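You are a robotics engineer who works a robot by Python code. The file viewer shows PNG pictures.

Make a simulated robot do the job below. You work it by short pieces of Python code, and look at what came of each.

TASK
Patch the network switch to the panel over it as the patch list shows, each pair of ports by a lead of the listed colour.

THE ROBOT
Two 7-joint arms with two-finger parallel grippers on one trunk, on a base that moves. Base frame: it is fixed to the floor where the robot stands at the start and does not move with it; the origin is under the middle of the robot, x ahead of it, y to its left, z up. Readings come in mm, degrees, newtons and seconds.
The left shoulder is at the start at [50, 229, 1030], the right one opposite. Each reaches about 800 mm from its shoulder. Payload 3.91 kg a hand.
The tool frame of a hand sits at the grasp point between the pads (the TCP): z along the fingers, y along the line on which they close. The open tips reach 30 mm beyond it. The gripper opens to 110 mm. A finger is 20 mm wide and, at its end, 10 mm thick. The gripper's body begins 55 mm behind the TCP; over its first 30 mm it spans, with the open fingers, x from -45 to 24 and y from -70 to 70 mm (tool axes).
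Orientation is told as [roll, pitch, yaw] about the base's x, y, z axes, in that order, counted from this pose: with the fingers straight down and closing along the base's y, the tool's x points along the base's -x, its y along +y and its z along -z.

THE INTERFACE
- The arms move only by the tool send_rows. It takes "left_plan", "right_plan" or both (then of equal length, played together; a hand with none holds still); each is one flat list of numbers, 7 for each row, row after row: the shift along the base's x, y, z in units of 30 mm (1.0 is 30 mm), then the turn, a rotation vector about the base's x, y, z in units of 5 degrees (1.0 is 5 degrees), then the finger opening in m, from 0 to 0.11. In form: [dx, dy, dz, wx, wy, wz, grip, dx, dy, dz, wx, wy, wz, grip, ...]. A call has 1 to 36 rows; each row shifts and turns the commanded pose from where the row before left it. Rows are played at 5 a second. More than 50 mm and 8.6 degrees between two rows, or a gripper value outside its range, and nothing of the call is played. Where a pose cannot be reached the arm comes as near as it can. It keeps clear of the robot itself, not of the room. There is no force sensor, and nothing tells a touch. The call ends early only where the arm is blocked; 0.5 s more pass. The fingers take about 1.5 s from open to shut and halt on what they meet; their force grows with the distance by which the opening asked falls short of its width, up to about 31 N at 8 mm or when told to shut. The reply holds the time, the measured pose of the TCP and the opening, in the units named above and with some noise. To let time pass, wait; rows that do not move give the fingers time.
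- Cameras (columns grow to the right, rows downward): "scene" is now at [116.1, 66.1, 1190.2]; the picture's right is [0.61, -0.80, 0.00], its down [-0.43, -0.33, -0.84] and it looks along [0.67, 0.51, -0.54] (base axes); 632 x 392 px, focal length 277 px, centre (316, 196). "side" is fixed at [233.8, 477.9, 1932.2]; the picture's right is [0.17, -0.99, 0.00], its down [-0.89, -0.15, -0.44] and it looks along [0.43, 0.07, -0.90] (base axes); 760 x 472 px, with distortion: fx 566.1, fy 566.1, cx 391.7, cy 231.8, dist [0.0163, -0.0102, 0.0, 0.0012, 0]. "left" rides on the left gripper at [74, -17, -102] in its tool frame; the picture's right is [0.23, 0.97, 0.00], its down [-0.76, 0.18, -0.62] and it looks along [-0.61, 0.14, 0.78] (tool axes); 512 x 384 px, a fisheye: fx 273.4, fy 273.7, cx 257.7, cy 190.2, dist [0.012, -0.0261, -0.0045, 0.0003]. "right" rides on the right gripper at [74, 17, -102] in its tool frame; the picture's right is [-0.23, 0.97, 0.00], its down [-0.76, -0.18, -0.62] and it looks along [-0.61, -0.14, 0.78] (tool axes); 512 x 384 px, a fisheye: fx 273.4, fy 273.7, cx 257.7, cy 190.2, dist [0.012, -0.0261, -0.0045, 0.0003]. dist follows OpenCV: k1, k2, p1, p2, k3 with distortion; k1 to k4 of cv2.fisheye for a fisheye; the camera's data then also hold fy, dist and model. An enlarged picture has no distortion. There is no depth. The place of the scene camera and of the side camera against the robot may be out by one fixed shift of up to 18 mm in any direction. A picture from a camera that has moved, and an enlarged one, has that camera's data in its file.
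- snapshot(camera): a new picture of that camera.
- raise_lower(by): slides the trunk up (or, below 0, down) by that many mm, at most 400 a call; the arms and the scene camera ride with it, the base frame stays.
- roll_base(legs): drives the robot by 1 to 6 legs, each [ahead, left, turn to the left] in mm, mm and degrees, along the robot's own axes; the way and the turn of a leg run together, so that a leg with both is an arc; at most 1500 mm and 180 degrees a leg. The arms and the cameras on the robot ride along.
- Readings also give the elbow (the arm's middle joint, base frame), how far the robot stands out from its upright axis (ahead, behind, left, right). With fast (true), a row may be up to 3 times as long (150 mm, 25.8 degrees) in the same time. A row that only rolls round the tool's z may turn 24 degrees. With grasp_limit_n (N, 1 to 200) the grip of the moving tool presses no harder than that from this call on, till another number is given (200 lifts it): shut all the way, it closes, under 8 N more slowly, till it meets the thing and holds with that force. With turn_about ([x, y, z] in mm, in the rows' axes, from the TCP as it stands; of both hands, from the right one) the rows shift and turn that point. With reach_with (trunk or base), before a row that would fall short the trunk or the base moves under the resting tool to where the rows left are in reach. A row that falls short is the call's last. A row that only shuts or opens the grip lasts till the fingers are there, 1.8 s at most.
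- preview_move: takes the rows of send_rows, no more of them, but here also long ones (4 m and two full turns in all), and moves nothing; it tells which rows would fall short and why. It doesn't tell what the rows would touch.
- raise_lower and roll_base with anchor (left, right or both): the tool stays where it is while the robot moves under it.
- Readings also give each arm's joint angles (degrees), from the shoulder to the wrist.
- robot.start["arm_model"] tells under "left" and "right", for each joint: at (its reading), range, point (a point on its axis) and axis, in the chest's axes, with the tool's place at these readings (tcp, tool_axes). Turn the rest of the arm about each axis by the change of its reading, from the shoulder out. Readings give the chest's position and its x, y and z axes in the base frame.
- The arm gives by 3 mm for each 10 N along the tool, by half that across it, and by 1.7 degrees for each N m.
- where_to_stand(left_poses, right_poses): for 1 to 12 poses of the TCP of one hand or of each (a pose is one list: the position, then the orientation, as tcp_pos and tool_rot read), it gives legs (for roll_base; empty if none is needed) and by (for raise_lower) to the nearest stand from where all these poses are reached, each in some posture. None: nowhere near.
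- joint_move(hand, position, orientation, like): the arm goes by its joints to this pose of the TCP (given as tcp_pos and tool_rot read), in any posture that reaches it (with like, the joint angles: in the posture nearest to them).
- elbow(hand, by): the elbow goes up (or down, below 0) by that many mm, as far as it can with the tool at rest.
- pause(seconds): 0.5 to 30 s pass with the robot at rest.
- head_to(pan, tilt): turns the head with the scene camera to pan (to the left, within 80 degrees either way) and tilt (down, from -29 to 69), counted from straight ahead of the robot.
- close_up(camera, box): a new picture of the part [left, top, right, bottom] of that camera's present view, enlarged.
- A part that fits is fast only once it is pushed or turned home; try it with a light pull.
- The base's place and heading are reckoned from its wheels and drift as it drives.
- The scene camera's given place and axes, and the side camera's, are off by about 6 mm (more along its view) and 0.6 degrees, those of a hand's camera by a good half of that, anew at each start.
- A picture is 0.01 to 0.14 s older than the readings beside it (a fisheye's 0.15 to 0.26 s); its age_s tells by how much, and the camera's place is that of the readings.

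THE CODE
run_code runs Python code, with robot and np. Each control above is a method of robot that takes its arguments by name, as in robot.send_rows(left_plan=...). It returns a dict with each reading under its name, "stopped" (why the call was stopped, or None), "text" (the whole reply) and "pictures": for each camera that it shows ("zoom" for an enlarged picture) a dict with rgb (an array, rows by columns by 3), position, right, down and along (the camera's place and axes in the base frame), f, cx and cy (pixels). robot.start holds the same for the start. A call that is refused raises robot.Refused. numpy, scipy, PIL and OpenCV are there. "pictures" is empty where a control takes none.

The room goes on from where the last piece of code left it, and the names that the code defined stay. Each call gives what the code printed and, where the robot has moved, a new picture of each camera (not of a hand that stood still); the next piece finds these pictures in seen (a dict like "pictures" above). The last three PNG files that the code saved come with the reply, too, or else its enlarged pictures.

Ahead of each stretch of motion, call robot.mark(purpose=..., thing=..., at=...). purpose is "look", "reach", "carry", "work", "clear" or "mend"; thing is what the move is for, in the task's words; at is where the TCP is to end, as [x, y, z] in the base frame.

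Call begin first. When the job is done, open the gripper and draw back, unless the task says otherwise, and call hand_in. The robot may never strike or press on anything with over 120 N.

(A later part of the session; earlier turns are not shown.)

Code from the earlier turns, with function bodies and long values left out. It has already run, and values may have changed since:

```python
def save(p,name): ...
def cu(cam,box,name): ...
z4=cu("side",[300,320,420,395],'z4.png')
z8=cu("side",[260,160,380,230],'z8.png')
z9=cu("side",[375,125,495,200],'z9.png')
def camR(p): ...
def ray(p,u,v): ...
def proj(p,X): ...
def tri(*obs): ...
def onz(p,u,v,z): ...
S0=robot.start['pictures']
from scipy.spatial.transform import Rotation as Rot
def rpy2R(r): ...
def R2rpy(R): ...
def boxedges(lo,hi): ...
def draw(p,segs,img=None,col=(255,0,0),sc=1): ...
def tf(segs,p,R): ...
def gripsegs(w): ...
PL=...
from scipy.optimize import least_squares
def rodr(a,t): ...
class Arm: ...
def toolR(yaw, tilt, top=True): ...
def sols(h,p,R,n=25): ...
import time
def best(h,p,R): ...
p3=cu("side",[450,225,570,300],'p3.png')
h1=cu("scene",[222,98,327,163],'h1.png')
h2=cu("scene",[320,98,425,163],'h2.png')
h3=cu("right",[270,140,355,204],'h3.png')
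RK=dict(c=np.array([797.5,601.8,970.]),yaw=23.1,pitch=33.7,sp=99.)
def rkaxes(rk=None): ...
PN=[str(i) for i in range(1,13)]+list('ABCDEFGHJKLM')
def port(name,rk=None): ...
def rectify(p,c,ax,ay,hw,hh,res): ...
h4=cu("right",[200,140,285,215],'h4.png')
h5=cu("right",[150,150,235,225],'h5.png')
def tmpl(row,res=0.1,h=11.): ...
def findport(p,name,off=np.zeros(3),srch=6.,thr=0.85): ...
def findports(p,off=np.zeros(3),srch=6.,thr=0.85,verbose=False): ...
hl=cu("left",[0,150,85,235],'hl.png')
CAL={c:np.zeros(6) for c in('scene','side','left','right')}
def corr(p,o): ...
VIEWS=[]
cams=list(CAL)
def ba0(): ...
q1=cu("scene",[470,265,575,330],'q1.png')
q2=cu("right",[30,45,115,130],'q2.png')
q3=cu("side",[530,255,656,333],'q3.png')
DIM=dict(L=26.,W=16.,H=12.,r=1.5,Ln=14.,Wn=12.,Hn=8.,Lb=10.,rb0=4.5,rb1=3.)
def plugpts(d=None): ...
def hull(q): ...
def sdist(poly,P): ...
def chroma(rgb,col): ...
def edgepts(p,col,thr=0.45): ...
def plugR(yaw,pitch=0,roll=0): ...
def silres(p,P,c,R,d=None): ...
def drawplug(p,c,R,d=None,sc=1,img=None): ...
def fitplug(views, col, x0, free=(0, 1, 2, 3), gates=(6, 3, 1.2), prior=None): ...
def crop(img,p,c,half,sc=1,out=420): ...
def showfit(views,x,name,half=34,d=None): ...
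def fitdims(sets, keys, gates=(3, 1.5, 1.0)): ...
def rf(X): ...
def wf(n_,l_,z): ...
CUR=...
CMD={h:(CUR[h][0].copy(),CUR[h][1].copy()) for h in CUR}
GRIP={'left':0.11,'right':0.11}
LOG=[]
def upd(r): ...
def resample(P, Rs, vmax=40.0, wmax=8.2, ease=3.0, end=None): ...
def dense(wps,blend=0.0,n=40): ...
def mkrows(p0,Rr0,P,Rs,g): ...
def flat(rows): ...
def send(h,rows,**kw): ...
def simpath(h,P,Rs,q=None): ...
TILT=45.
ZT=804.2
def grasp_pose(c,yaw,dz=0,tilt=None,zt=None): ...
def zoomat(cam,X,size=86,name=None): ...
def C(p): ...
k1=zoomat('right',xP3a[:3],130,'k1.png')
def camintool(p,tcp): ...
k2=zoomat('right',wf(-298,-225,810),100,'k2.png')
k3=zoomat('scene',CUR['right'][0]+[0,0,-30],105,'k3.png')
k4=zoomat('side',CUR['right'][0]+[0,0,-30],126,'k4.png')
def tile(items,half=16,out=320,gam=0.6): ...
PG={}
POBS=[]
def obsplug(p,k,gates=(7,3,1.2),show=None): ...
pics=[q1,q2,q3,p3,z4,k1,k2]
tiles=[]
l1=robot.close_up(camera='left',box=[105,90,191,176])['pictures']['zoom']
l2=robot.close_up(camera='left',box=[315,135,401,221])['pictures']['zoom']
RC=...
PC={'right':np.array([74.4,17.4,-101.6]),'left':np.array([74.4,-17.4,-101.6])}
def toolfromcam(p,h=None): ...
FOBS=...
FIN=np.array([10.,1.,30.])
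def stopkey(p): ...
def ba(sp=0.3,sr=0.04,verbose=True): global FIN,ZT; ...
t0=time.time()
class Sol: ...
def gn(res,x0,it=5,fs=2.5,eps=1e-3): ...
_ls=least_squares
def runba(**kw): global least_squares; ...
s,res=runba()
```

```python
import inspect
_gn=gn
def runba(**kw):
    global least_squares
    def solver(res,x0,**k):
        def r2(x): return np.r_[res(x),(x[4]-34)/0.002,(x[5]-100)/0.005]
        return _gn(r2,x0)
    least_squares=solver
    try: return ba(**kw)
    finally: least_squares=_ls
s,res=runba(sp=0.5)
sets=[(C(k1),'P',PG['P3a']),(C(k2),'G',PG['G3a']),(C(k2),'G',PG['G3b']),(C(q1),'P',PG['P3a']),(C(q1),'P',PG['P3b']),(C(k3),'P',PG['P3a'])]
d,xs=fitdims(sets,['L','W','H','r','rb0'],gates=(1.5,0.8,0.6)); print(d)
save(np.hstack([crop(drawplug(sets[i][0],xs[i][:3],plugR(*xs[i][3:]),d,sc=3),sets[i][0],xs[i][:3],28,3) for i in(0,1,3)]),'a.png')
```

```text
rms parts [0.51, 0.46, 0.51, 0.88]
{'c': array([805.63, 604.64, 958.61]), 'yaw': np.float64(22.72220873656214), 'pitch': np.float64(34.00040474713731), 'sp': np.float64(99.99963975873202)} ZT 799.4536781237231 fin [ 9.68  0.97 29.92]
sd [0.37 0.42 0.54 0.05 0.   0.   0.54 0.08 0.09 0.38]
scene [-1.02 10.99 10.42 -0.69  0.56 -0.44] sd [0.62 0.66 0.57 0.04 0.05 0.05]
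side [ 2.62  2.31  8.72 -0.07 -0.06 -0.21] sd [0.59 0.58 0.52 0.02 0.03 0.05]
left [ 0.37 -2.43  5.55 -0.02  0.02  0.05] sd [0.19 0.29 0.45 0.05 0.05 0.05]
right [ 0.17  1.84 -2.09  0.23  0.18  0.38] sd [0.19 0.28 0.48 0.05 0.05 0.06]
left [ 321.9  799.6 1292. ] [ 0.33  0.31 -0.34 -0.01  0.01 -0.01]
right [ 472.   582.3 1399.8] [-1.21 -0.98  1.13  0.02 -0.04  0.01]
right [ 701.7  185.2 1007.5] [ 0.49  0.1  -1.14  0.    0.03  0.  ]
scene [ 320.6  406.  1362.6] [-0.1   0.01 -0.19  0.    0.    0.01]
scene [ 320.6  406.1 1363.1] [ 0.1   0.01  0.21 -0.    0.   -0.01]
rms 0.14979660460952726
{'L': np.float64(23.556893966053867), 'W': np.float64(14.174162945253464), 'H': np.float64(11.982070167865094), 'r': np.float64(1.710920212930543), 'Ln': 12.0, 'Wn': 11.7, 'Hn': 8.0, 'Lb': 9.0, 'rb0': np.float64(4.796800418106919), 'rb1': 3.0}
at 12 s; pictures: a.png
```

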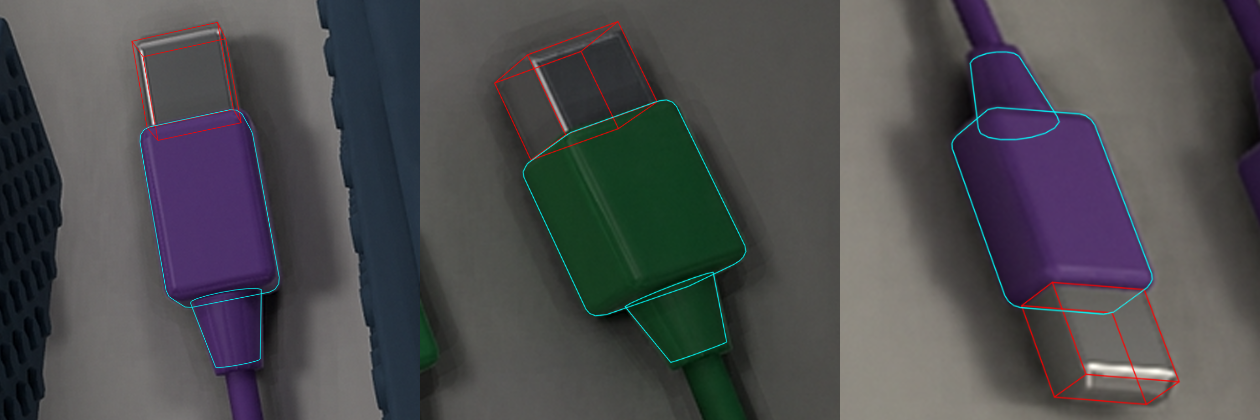

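```python
DIM.update(L=23.7,W=14.2,H=12.,r=1.7,Lb=10.,rb0=4.7,rb1=3.2,Wn=11.7,Hn=8.2)
ZT=799.0; HC=29.5; FC=18.3
def delta_move(h,dp,dR=np.eye(3),grip=None,vmax=25.,ease=2.0,end=3.0,**kw):
    p0,Ra=CMD[h]; P,Rs=resample(*dense([(p0,Ra),(p0+dp,dR@Ra)]),vmax=vmax,ease=ease,end=end)
    return send(h,mkrows(p0,Ra,P,Rs,GRIP[h] if grip is None else grip),**kw)
k1r=corr(k1,np.array([0.49,0.1,-1.14,0,0.03,0])); t,R=toolfromcam(k1r)
x,rms,n=fitplug([C(k1r)],'P',[*PG['P3a'][:2],ZT+6,*PG['P3a'][3:]],free=(0,1,3),gates=(2,0.8)); print(x,rms)
pg,Rg=grasp_pose(x[:3],x[3]); print('tool est',t,'cmd',CMD['right'][0],'meas',CUR['right'][0],'delta',pg-t,np.degrees(Rot.from_matrix(Rg@R.T).as_rotvec()))
r=delta_move('right',pg-t,Rg@R.T)
xg=x
m1=zoomat('right',x[:3],100,'m1.png'); m2=zoomat('scene',x[:3]+[0,0,10],105,'m2.png'); m3=zoomat('side',x[:3],126,'m3.png')
```

```text
[ 674.66  151.47  805.   -160.25    0.      0.  ] 0.18008617449976136
tool est [689.68 163.36 884.01] cmd [690.11 163.2  883.4 ] meas [689.5 163.9 882.6] delta [  2.2   -5.71 -55.51] [-0.14  0.1   0.25]
t=13.5 right tcp(n,l,z) [-277.33 -368.09  828.9 ] meas-cmd [-0.09  0.59  1.01] [ 0.1 -0.  -0. ] w 28.6 q [  70   45 -110   61  -71   96 -164] chest z 1230.8
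at 14 s; pictures: scene, right, side, m1.png, m2.png, m3.png
```

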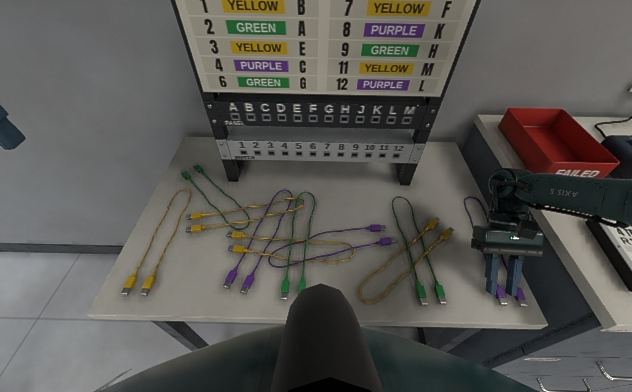

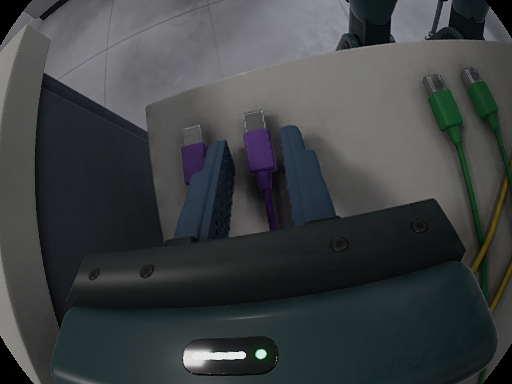

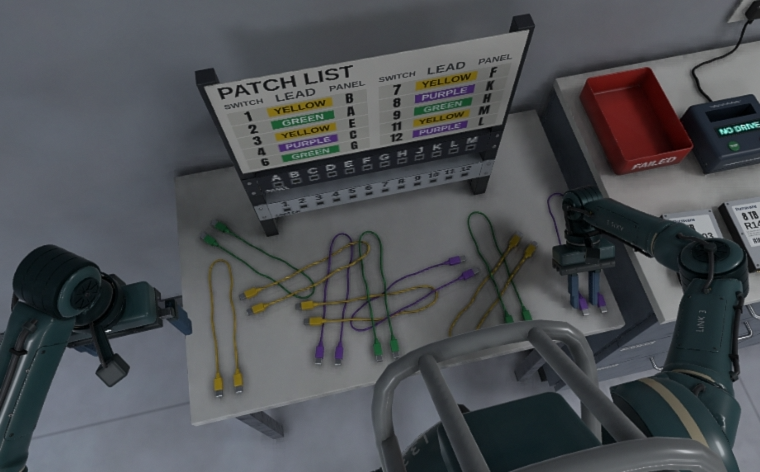

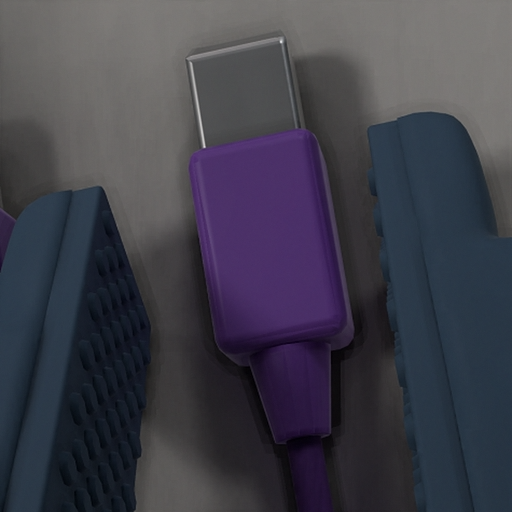

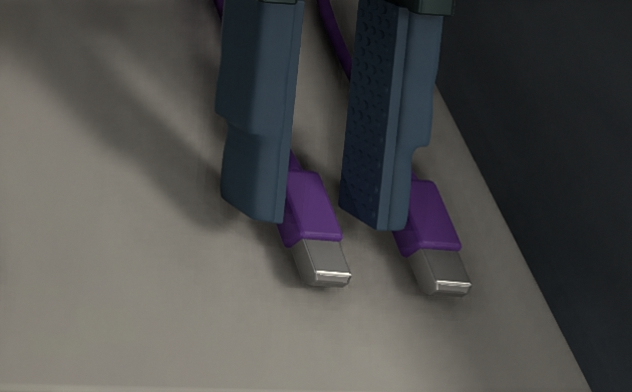

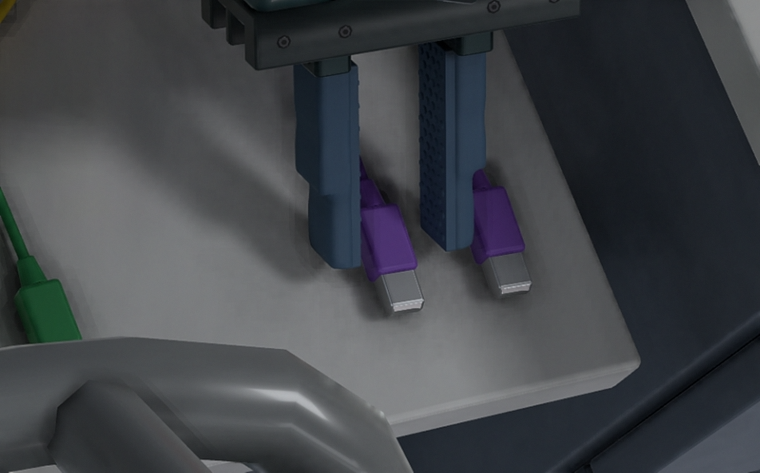

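```python
save(tile([(m2,(377,229)),(m2,(339,206)),(m2,(282,222)),(m3,(446,251)),(m3,(421,228)),(m3,(360,266))]),'a.png')
t,R=toolfromcam(m1)
def inhand(x,t,R):
    c=R.T@(x[:3]-t); Rp=(R@toolR(0,TILT).T).T@plugR(*x[3:]); e=Rot.from_matrix(Rp).as_euler('ZYX',degrees=True)
    return np.r_[toolR(0,TILT)@c,e[0],-e[1],e[2]]   # forward,left,up of the plug centre from TCP; yaw,pitch,roll
x,rms,n=fitplug([C(m1)],'P',xg,free=(0,1,2,3),gates=(3,1,0.5)); print(x,rms,inhand(x,t,R)); x1=x
x,rms,n=fitplug([C(m1)],'P',xg,free=(0,1,2,3,4,5),gates=(3,1,0.5)); print(x,rms,inhand(x,t,R))
showfit([C(m1)],x1,'b.png',half=26)
for p in (m2,m3):
    xx,rms,n=fitplug([C(p)],'P',xg,free=(0,1,3),gates=(2,0.8)); print(xx,rms)
    print(proj(C(p),[t+R@[sx*FIN[0],sy*(14.15+FIN[1]),FIN[2]] for sx,sy in[(1,-1),(-1,-1),(1,1)]]).ravel(),p['position'])
```

```text
[ 672.86  153.04  806.74 -160.37    0.      0.  ] 0.14604444308629072 [ 18.73  -1.59 -21.67  -0.26  -0.14   0.1 ]
[ 672.75  152.96  806.39 -160.45    0.92   -0.61] 0.15164567076406585 [ 18.87  -1.55 -22.02  -0.35   0.78  -0.51]
[ 674.85  151.83  805.   -160.43    0.      0.  ] 0.14296776816810275
[373.96 232.95 335.85 208.85 279.72 226.28] [ 320.1  406.2 1363.6]
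[ 674.82  151.97  805.   -160.71    0.      0.  ] 0.27968604601656594
[444.3  255.66 418.49 230.87 358.44 270.53] [ 233.8  477.9 1932.2]
at 14 s; pictures: a.png, b.png
```

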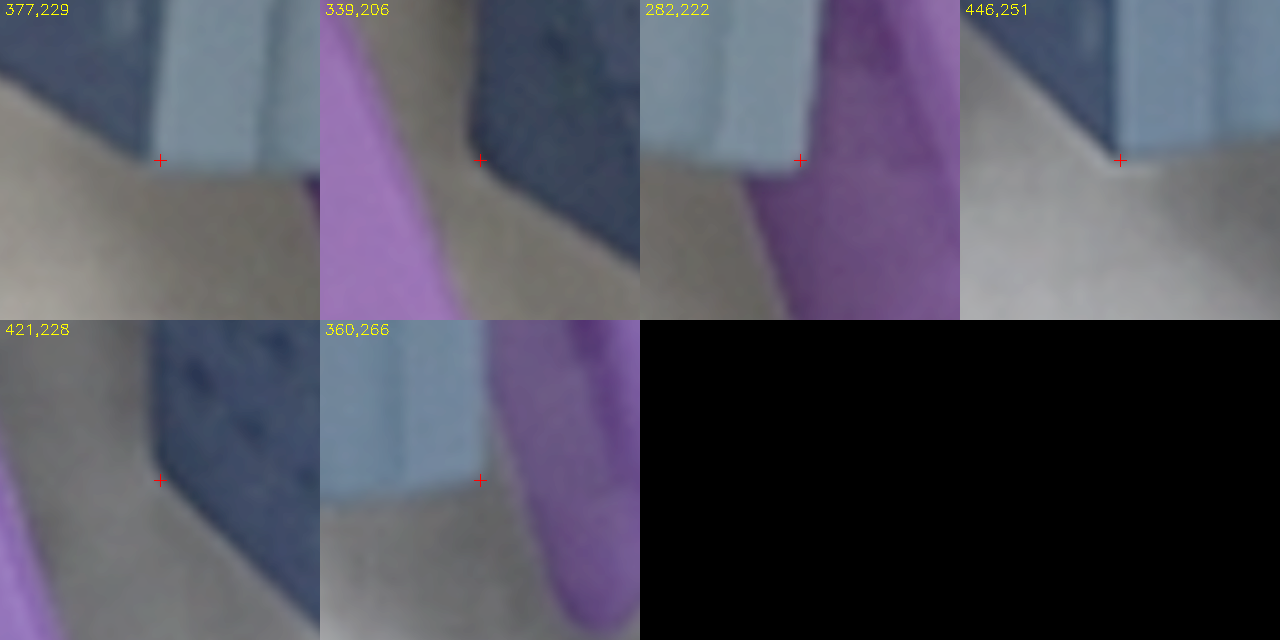

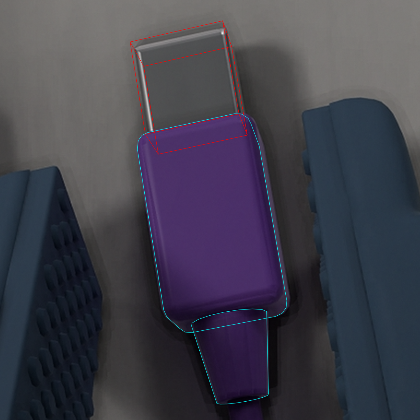

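```python
fo=[(m2,[(375.7,229.8),(337.8,206),(282.4,223.5)]),(m3,[(445.6,251.8),(420.3,227.3),(360.6,265.8)])]
t,R=toolfromcam(m1); print('t',t)
xs_=[fitplug([C(p)],'P',xg,free=(0,1,3),gates=(2,0.8))[0] for p in(m2,m3)]
o,dv=ray(C(m1),*proj(C(m1),x1[:3])[0]); d0=np.linalg.norm(x1[:3]-o)
for (p,pts),xx in zip(fo,xs_):
    def res(y):
        tt=xx[:3]-(o+dv*y[0]-t)
        return (proj(C(p),[tt+R@[sx*FIN[0],sy*(14.15+FIN[1]),FIN[2]] for sx,sy in[(1,-1),(-1,-1),(1,1)]])-np.array(pts)).ravel()
    s=_ls(res,[d0]); print(d0,s.x,s.fun,inhand(np.r_[o+dv*s.x[0],x1[3:]],t,R))
```

```text
t [691.08 157.9  828.37]
154.1189456992117 [154.76] [-0.12 -0.01 -0.26 -0.13 -0.74 -0.36] [ 18.9   -1.53 -22.28  -0.26  -0.14   0.1 ]
154.1189456992117 [154.59] [ 0.54 -0.18  0.05 -0.37 -0.17  0.65] [ 18.86  -1.54 -22.12  -0.26  -0.14   0.1 ]
at 14 s; pictures: none, as the robot has not moved
```

```python
for k in('L','W','H','Lb','rb0','rb1'): DIM[k]*=1.004
def grip(h,w,n=1,**kw): return send(h,np.array([[0,0,0,0,0,0,w]]*n,float),**kw)
r=grip('right',0.0)
def measure_inhand(h,col,guess=None,name='b.png',free=(0,1,2,3,4),show=True):
    t,R=CUR[h]; g=np.array([18.6,0,-22.6,0,0,0]) if guess is None else np.array(guess,float)
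    B=R@toolR(0,TILT).T; z=zoomat(h,t+B@(g[:3]+[4,0,0]),92); t,R=toolfromcam(z); B=R@toolR(0,TILT).T
    # work in the hand's own level frame
    pc=C(z); p=dict(pc); p['position']=B.T@(pc['position']-t)
    for k in('right','down','along'): p[k]=B.T@pc[k]
    x,rms,n=fitplug([p],col,g,free=free,gates=(4,1.5,0.5))
    print('in hand f,l,u,yaw,pitch,roll',x,'rms %.2f'%rms,n)
    if show: showfit([p],x,name,half=24)
    return x,z,p
xh,z_,p_=measure_inhand('right','P'); save(z_,'a.png')
def carry_path(h,c0,yaw0,c1,yaw1,lift=60,tiltmid=0,via=None,n=120,zmid=None,t0=0.08,t1=0.9,off=(FC,0,-22.6),tilt0=None):
    # plug-centre path: up, across, level in; yaw turns on the way
    f=np.array([np.cos(np.radians(yaw1)),np.sin(np.radians(yaw1)),0]); c0=np.array(c0,float);c1=np.array(c1,float)
    zm=max(c0[2]+lift,c1[2]+10) if zmid is None else zmid
    a=c0+[0,0,lift]; b=c1-f*35; b[2]=c1[2]+3
    m=(a+b)/2 if via is None else np.array(via,float); m[2]=zm
    ctrl=np.array([c0,a,m,b,c1]); from scipy.interpolate import BSpline
    t=np.linspace(0,1,n); Cc=BSpline([0,0,0,0,.5,1,1,1,1],ctrl,3)(t)
    s=np.clip((t-t0)/(t1-t0),0,1); P=[];Rs=[]
    for c,ss in zip(Cc,s):
        R=toolR(yaw0+(yaw1-yaw0)*ss,TILT+tiltmid*np.sin(np.pi*ss)**2); P.append(c-R@toolR(0,TILT).T@np.array(off)); Rs.append(R)
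    return np.array(P),Rs
t,R=CMD['right']; c0=t+R@toolR(0,TILT).T@np.array([FC,0,-22.6]); y0=np.degrees(np.arctan2(R[1,2],R[0,2]))%360
n_,l_,u_=rkaxes(); c1=port('12')-n_*(24+20)
for tm in(-30,-15,0,15,25):
    P,Rs=resample(*carry_path('right',c0,y0,c1,RK['yaw'],tiltmid=tm)); print(tm,len(P),simpath('right',P,Rs))
```

```text
t=14.3 right tcp(n,l,z) [-276.84 -367.97  828.9 ] meas-cmd [0.4  0.72 1.01] [0.07 0.09 0.1 ] w 13.8 q [  70   45 -110   61  -71   96 -164] chest z 1230.7 
in hand f,l,u,yaw,pitch,roll [ 19.58   0.21 -22.92   0.41  -1.48   0.  ] rms 0.20 [218]
-30 28 (array([  59.64,   43.  ,  -79.55,   97.82, -155.08,   60.57,   69.37]), np.float64(0.01922542743222657), np.float64(7.212896640785203), np.float64(14.772873025478422))
-15 27 (array([  59.73,   43.01,  -79.66,   97.82, -155.06,   60.54,   69.44]), np.float64(0.019227249939639663), np.float64(7.218629355447774), np.float64(17.770609000896343))
0 26 (array([  59.98,   43.04,  -80.  ,   97.82, -155.  ,   60.46,   69.64]), np.float64(0.01921665059879235), np.float64(7.32779038050154), np.float64(28.241457330139912))
15 27 (array([  59.08,   42.92,  -78.79,   97.82, -155.22,   60.75,   68.92]), np.float64(0.01922724989316949), np.float64(7.043779962102377), np.float64(53.33035249953014))
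25 27 (array([  87.74,   39.7 , -117.84,   97.81,   30.08,  -50.27,  -87.  ]), np.float64(0.03243419452627579), np.float64(1.1513110977539043), np.float64(37.1947628213815))
at 14 s; pictures: scene, right, side, b.png, a.png
```

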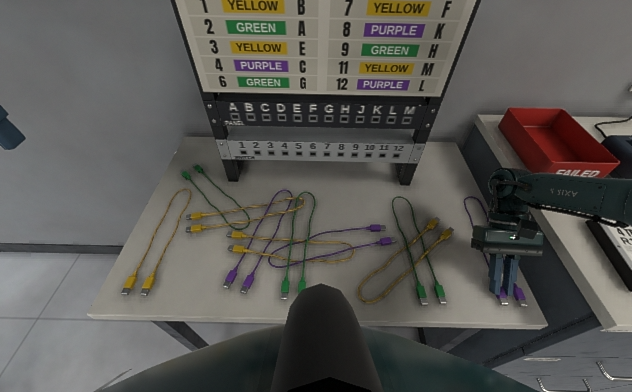

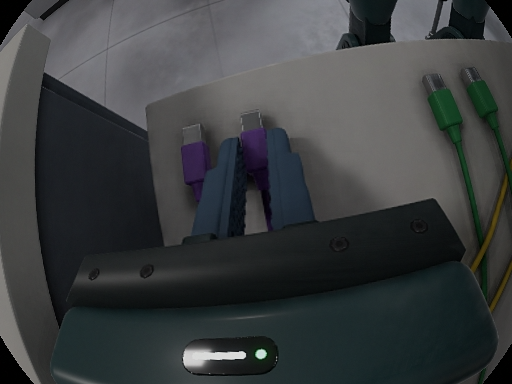

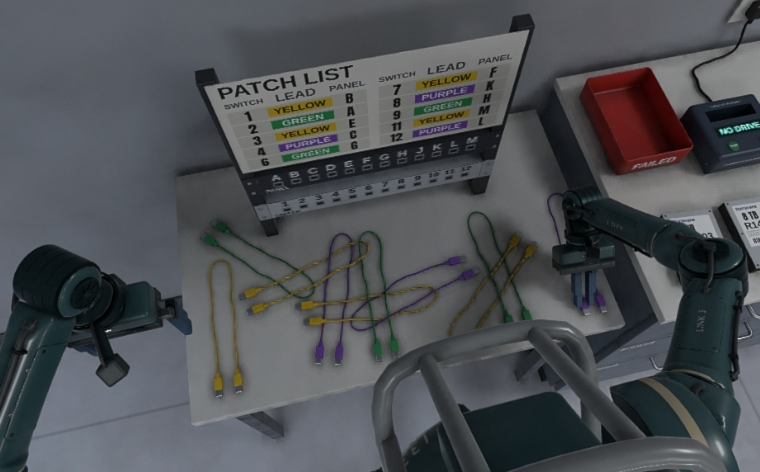

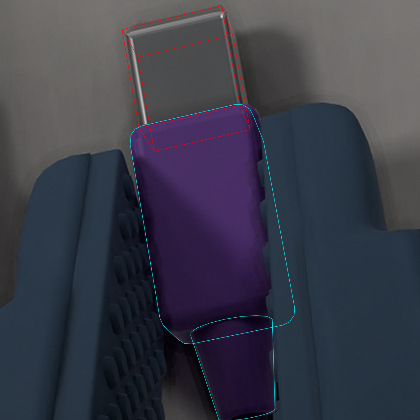

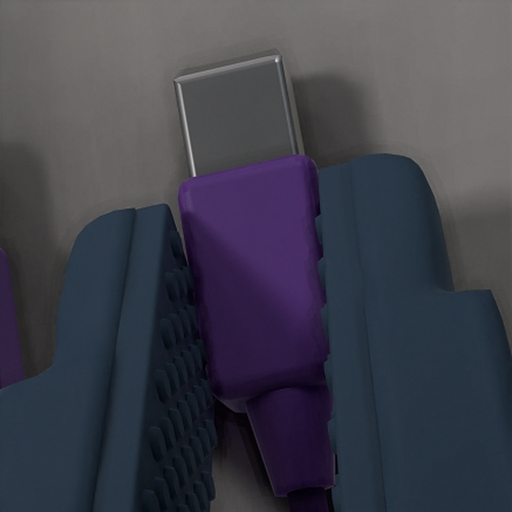

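```python
zref=z_
P,Rs=resample(*carry_path('right',c0,y0,c1,RK['yaw'],tiltmid=-20))
rows=mkrows(*CMD['right'],P,Rs,0.0); pv=robot.preview_move(right_plan=flat(rows))['text']; print(len(rows),pv)
if 'every row' in pv:
    robot.mark(purpose="carry",thing="purple lead to switch port 12",at=[float(v) for v in P[-1]+n_*32])
    r=send('right',rows)
    xh,z_,p_=measure_inhand('right','P',show=False); save(z_,'a.png')
    w1=zoomat('right',port('12'),260,'b.png')
```

```text
27 every row is in reach
t=20.2 right tcp(n,l,z) [ -62.1  -186.54  930.7 ] meas-cmd [ 0.2   0.47 -0.51] [ 0.21 -0.13 -0.18] w 13.8 q [  72   43  -95   98 -152   57   78] chest z 1226.8 
in hand f,l,u,yaw,pitch,roll [ 21.69   0.97 -29.08   0.02   9.76   0.  ] rms 0.18 [368]
at 20 s; pictures: scene, right, side, a.png, b.png
```

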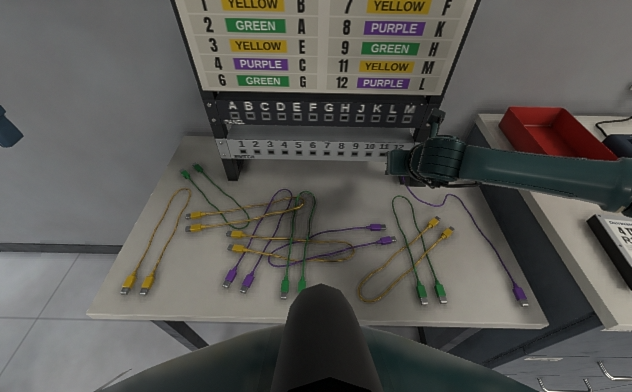

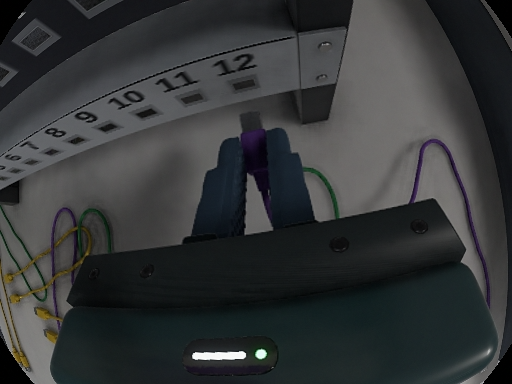

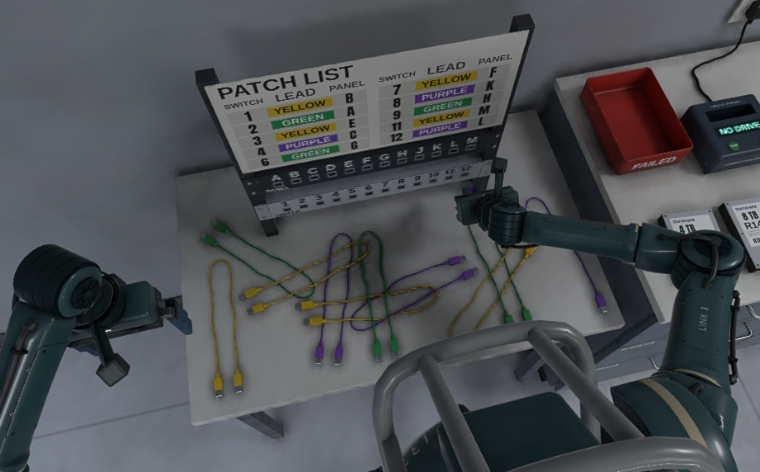

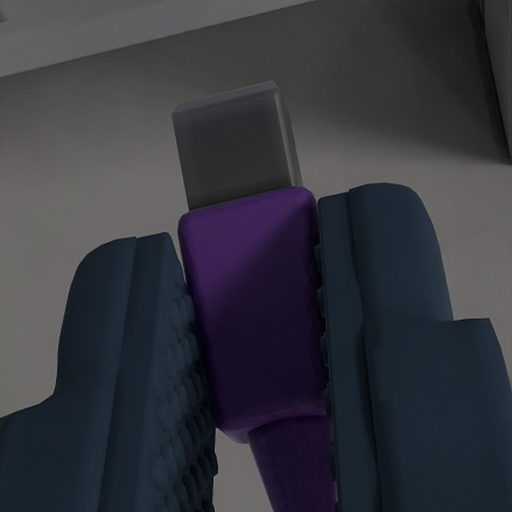

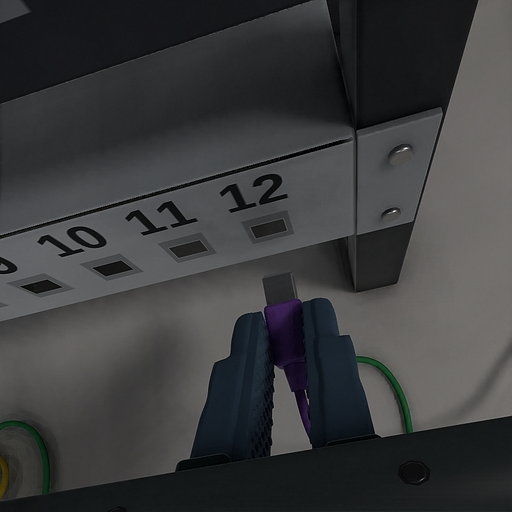

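```python
def handframe(z):
    t,R=toolfromcam(z); B=R@toolR(0,TILT).T; pc=C(z); p=dict(pc); p['position']=B.T@(pc['position']-t)
    for k in('right','down','along'): p[k]=B.T@pc[k]
    return p
def topview(z,zlev=-18.1,res=0.07):
    p=handframe(z); return rectify(p,np.array([22.,0,zlev]),np.array([0,-1.,0]),np.array([-1.,0,0]),13,26,res)
def gam(im,g=0.6): return ((im/255.)**g*255*1.15).clip(0,255).astype(np.uint8)
a,b,c=[gam(topview(z)) for z in(m1,zref,z_)]
d=np.dstack([b.mean(2),c.mean(2),c.mean(2)]).astype(np.uint8)
save(np.hstack([a,b,c,d]),'a.png')
def locate(h,near,verbose=True,boxes=None):
    # pose of the hand camera against the rack, from enlarged views of the ports
    k=PN.index(near); row=k//12; col=k%12; views=[]
    for cc in sorted({min(11,max(0,col+d)) for d in(-3,-1,1,3)}):
        z=zoomat(h,port(PN[row*12+cc]),150); views.append(z)
    z=zoomat(h,port(PN[(1-row)*12+col]),200); views.append(z)
    o=np.zeros(6)
    for it,sr in enumerate((7,2)):
        obs=[findports(corr(corr(z,o),CAL[h]),srch=sr,thr=0.9) for z in views]
        def res(y):
            r=[]
            for z,ob in zip(views,obs):
                if not ob: continue
                p=corr(corr(z,y),CAL[h]); X=np.array([port(k) for k in ob])
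                r.append(((proj(p,X)-np.array(list(ob.values())))*(np.abs((X-p['position'])@p['along'])/p['f'])[:,None]).ravel()/0.06)
            return np.r_[np.concatenate(r),y[:3]/2.5,y[3:]/0.15]
        s=_ls(res,o,loss='soft_l1',f_scale=2,x_scale=1.0,method='trf') if False else gn(res,o,it=4); o=s.x
    sd=np.sqrt(np.diag(np.linalg.inv(s.jac.T@s.jac)))
    t,R=toolfromcam(corr(views[0],o),h)
    if verbose: print('ports',sorted({k for ob in obs for k in ob},key=PN.index),'rms %.2f'%(np.sqrt(np.mean(s.fun[:-6]**2))*0.06),'corr',o,'sd',sd)
    return t,R,views,obs,o
t,R,vw,obs,o=locate('right','12')
print(rf(t),rf(CMD['right'][0]),rf(CUR['right'][0]),np.degrees(Rot.from_matrix(R@toolR(RK['yaw'],TILT).T).as_rotvec()))
save(np.hstack([v['rgb'] for v in vw]),'b.png')
s1=zoomat('side',port('12')-n_*20,126,'c.png')
```

```text
ports ['6', '7', '8', '9', '10', '11', '12'] rms 0.03 corr [ 0.57 -0.92  0.47  0.    0.02 -0.05] sd [0.14 0.4  0.21 0.14 0.05 0.03]
[ -63.04 -187.32  929.68] [ -62.3  -187.    931.21] [ -62.1  -186.54  930.7 ] [ 0.16 -0.12 -0.24]
at 20 s; pictures: a.png, c.png
```

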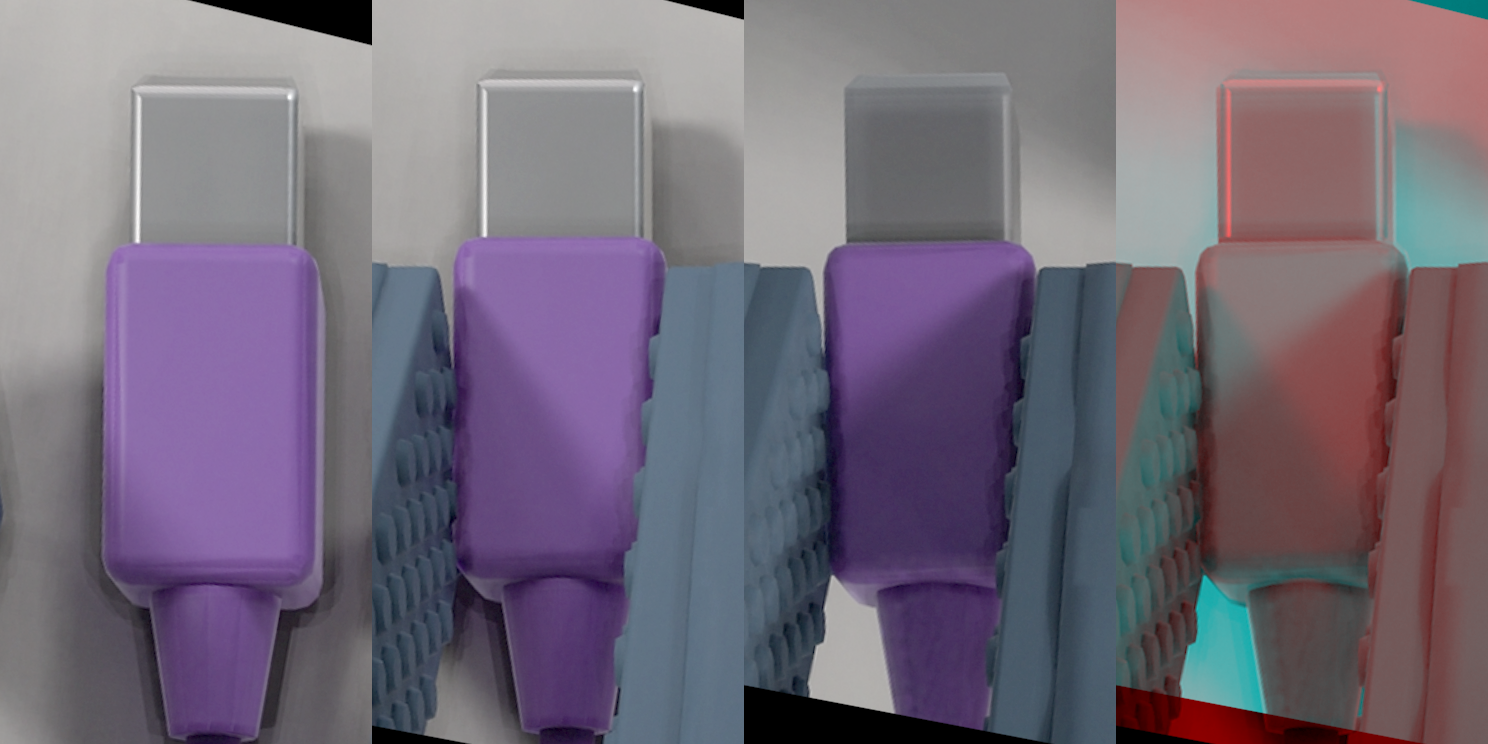

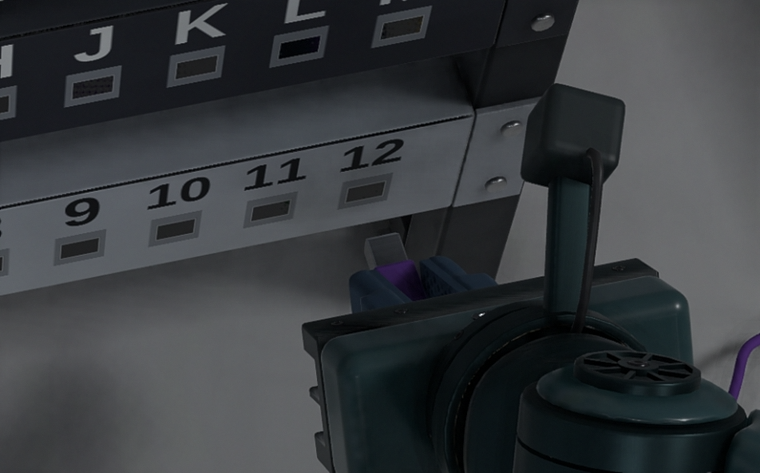

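```python
NOSE=23.9
def tipstate(t,R,ih,name):
    B=R@toolR(0,TILT).T; Rp=B@plugR(*ih[3:6]); tip=t+B@ih[:3]+Rp[:,0]*NOSE; n,l,u=rkaxes(); d=tip-port(name)
    e=Rot.from_matrix(plugR(RK['yaw']).T@Rp).as_euler('ZYX',degrees=True)
    return tip,Rp,np.array([d@n,d@l,d[2]]),np.array([e[0],-e[1],e[2]])
def align_delta(t,R,ih,name,gap,dz=0,rot=True):
    tip,Rp,d,e=tipstate(t,R,ih,name); n,l,u=rkaxes()
    dR=plugR(RK['yaw'])@Rp.T if rot else np.eye(3); goal=port(name)-n*gap+u*dz
    return goal-dR@(tip-t)-t,dR
ih=np.array([19.3,0,-22.2,0,0.3,0])
print(tipstate(t,R,ih,'12')[2:]); dp,dR=align_delta(t,R,ih,'12',3); print(dp)
r=delta_move('right',dp,dR,vmax=10)
t,R,vw,obs,o=locate('right','12'); print(tipstate(t,R,ih,'12')[2:])
z_=zoomat('right',port('12')-n_*8,92,'a.png')
```

```text
(array([-19.78,  -0.45,  -0.88]), array([-0.24,  0.48,  0.1 ]))
[15.52  6.84  1.23]
t=21.5 right tcp(n,l,z) [ -44.97 -186.55  932.4 ] meas-cmd [ 0.37  0.14 -0.05] [ 0.12 -0.03 -0.06] w 13.8 q [  72   42  -94   94 -149   55   75] chest z 1226.8 
ports ['7', '8', '9', '10', '11'] rms 0.05 corr [ 1.44  0.15  1.15 -0.05 -0.19 -0.09] sd [0.2  0.41 0.34 0.15 0.09 0.04]
(array([-2.95,  0.15,  0.13]), array([ 0.35, -0.1 ,  0.25]))
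at 21 s; pictures: scene, right, side, a.png
```

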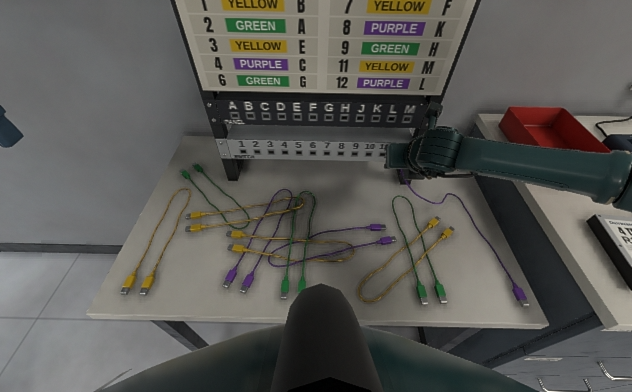

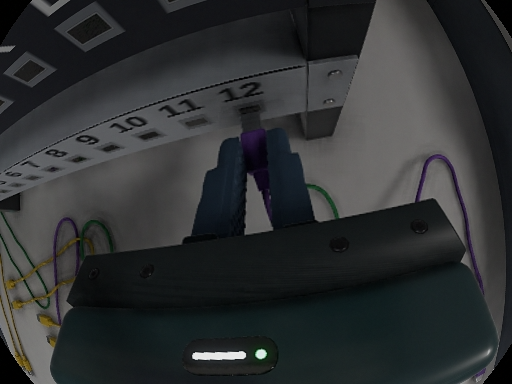

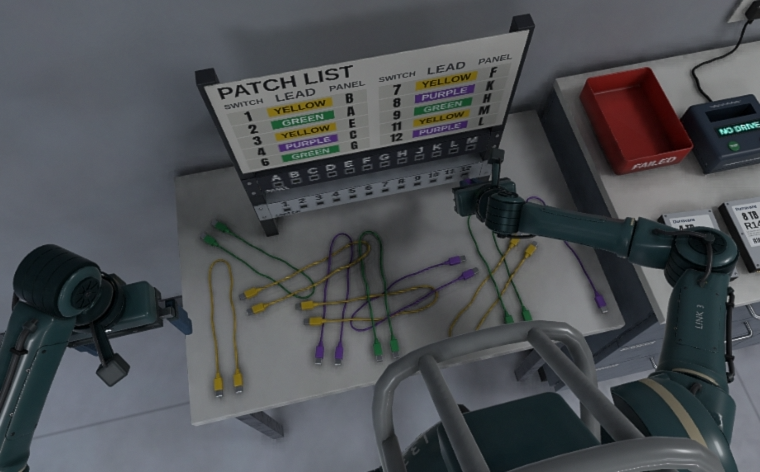

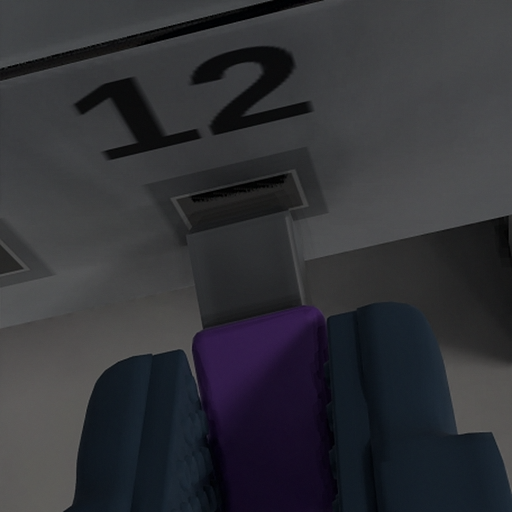

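```python
robot.mark(purpose="work",thing="purple lead into switch port 12",at=[float(v) for v in CMD['right'][0]+n_*15])
r=delta_move('right',n_*14,vmax=3.0,ease=1,end=2)
t,R,vw,obs,o=locate('right','12'); print(tipstate(t,R,ih,'12')[2:])
z_=zoomat('right',port('12')-n_*8,92,'a.png')
```

```text
t=22.9 right tcp(n,l,z) [ -34.94 -186.41  932.1 ] meas-cmd [-3.6   0.27 -0.35] [ 0.03  0.37 -0.09] w 13.8 q [  72   40  -94   91 -148   54   74] chest z 1226.8 
ports ['7', '8', '9', '10'] rms 0.06 corr [ 0.95  0.04  0.69 -0.03 -0.14 -0.04] sd [0.21 0.43 0.54 0.15 0.12 0.05]
(array([6.61, 0.  , 0.39]), array([ 0.24, -0.45,  0.2 ]))
at 23 s; pictures: scene, right, side, a.png
```

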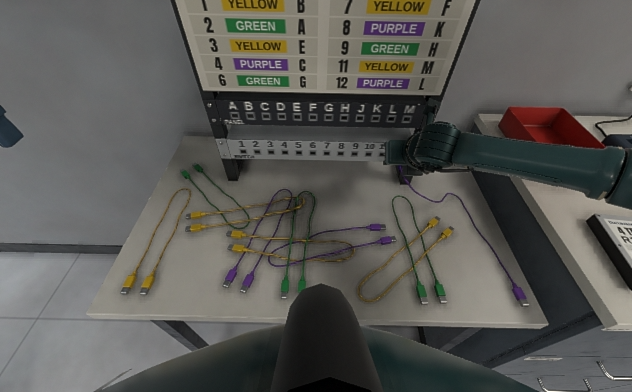

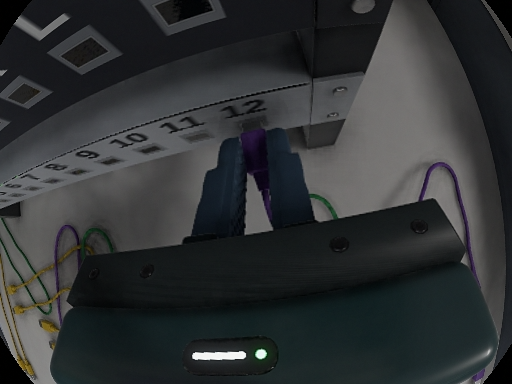

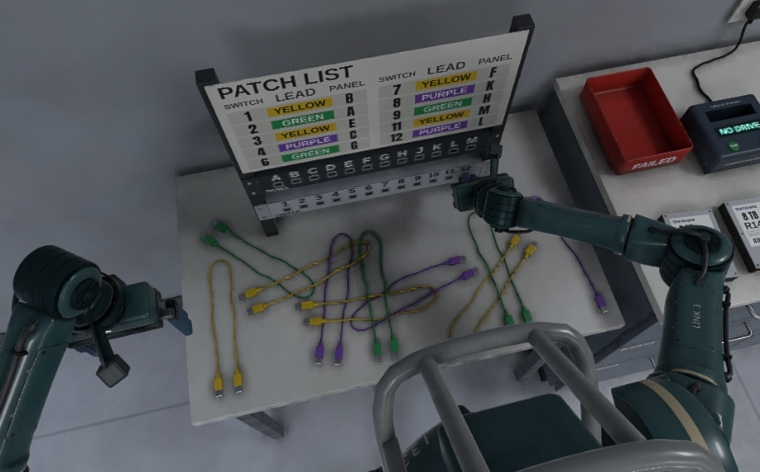

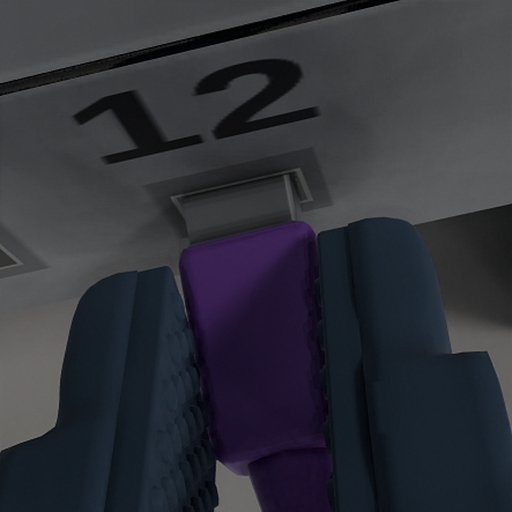

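```python
print(LOG[-1]['chest position'],LOG[-2]['chest position'],LOG[-1]['chest axes'],LOG[-1]['left_tcp_pos'],LOG[-2]['left_tcp_pos'])
zb=z_
r=delta_move('right',n_*4,vmax=1.5,ease=1,end=1)
t,R,vw,obs,o=locate('right','12'); print(tipstate(t,R,ih,'12')[2:])
z_=zoomat('right',port('12')-n_*8,92,'a.png')
save(np.hstack([gam(topview(z)) for z in(zref,zb,z_)]),'b.png')
```

```text
[204.9, 355.5, 1226.8] [207.2, 356.1, 1226.8] [[0.9157, 0.4019, 0.0011], [-0.4019, 0.9157, 0.0001], [-0.001, -0.0005, 1.0]] [382.0, 845.6, 1190.6] [382.4, 845.8, 1191.0]
t=24.0 right tcp(n,l,z) [ -31.47 -186.67  932.6 ] meas-cmd [-4.13  0.01  0.15] [ 0.03  0.37 -0.09] w 13.8 q [  73   40  -94   90 -147   54   73] chest z 1226.8 
ports ['7', '8', '9', '10'] rms 0.04 corr [ 1.99 -0.1   0.31 -0.03 -0.13 -0.01] sd [0.21 0.42 0.57 0.15 0.12 0.05]
(array([10.52,  0.1 ,  0.23]), array([ 0.24, -0.52,  0.21]))
at 24 s; pictures: scene, right, side, a.png, b.png
```

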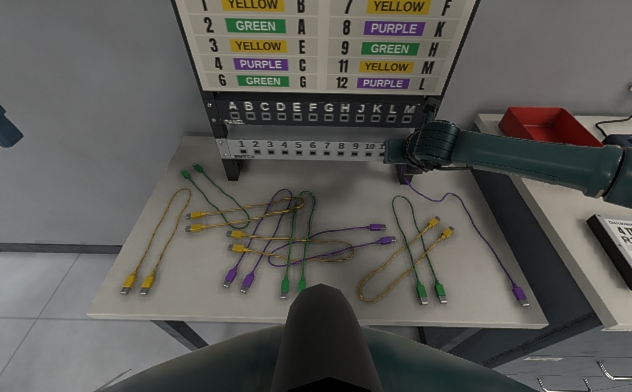

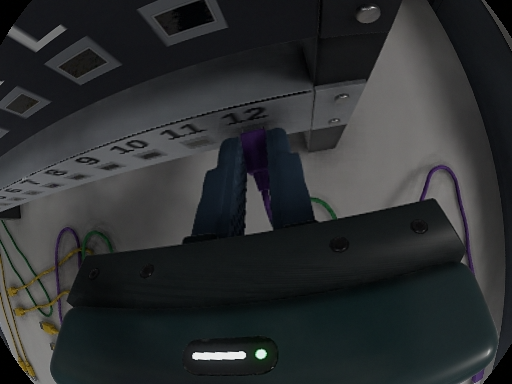

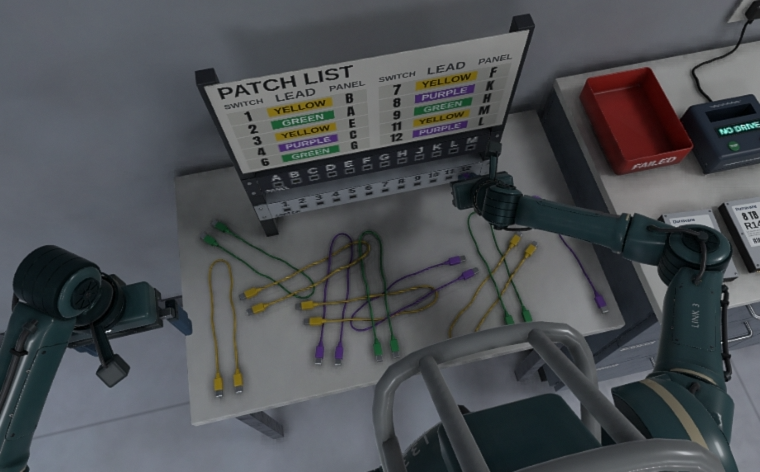

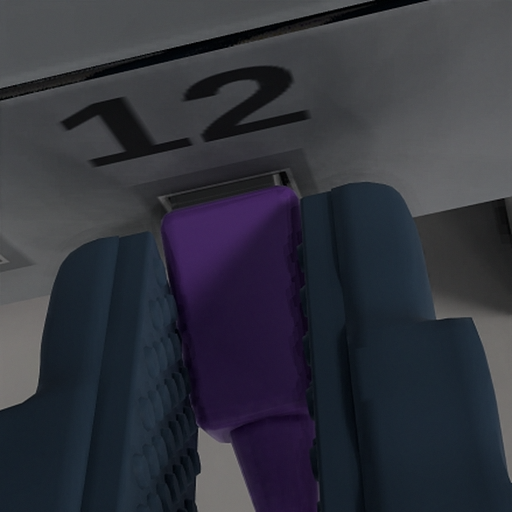

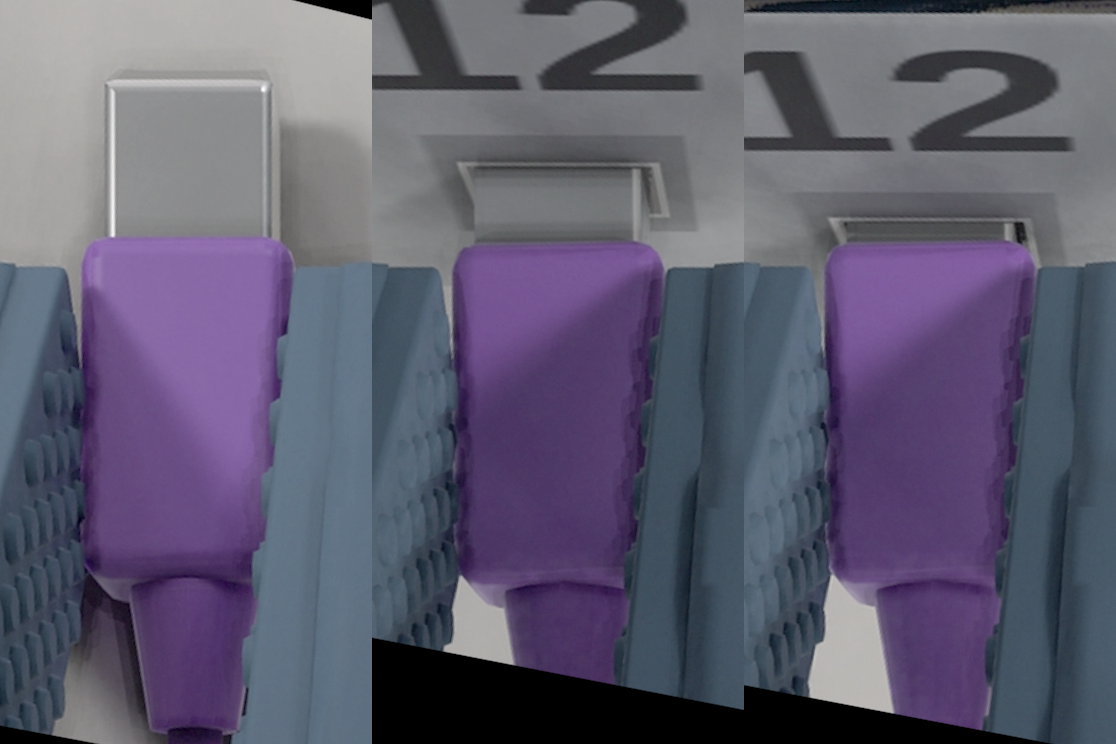

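```python
zb=z_
r=delta_move('right',n_*3.5,vmax=1.5,ease=1,end=1)
t,R,vw,obs,o=locate('right','12'); print(tipstate(t,R,ih,'12')[2:])
z_=zoomat('right',port('12')-n_*8,92,'a.png')
save(np.hstack([gam(topview(z)) for z in(zref,zb,z_)]),'b.png')
```

```text
t=24.8 right tcp(n,l,z) [ -30.25 -186.86  932.4 ] meas-cmd [-6.41 -0.17 -0.05] [0.09 0.61 0.05] w 13.8 q [  73   40  -94   89 -147   53   72] chest z 1227.5 
ports ['7', '8', '9', '10', 'M'] rms 0.06 corr [ 2.18 -1.58 -0.44  0.2  -0.06 -0.01] sd [0.1  0.35 0.27 0.12 0.04 0.05]
(array([12.03, -0.09,  0.79]), array([ 0.12, -0.55,  0.1 ]))
at 25 s; pictures: scene, side, a.png, b.png
```

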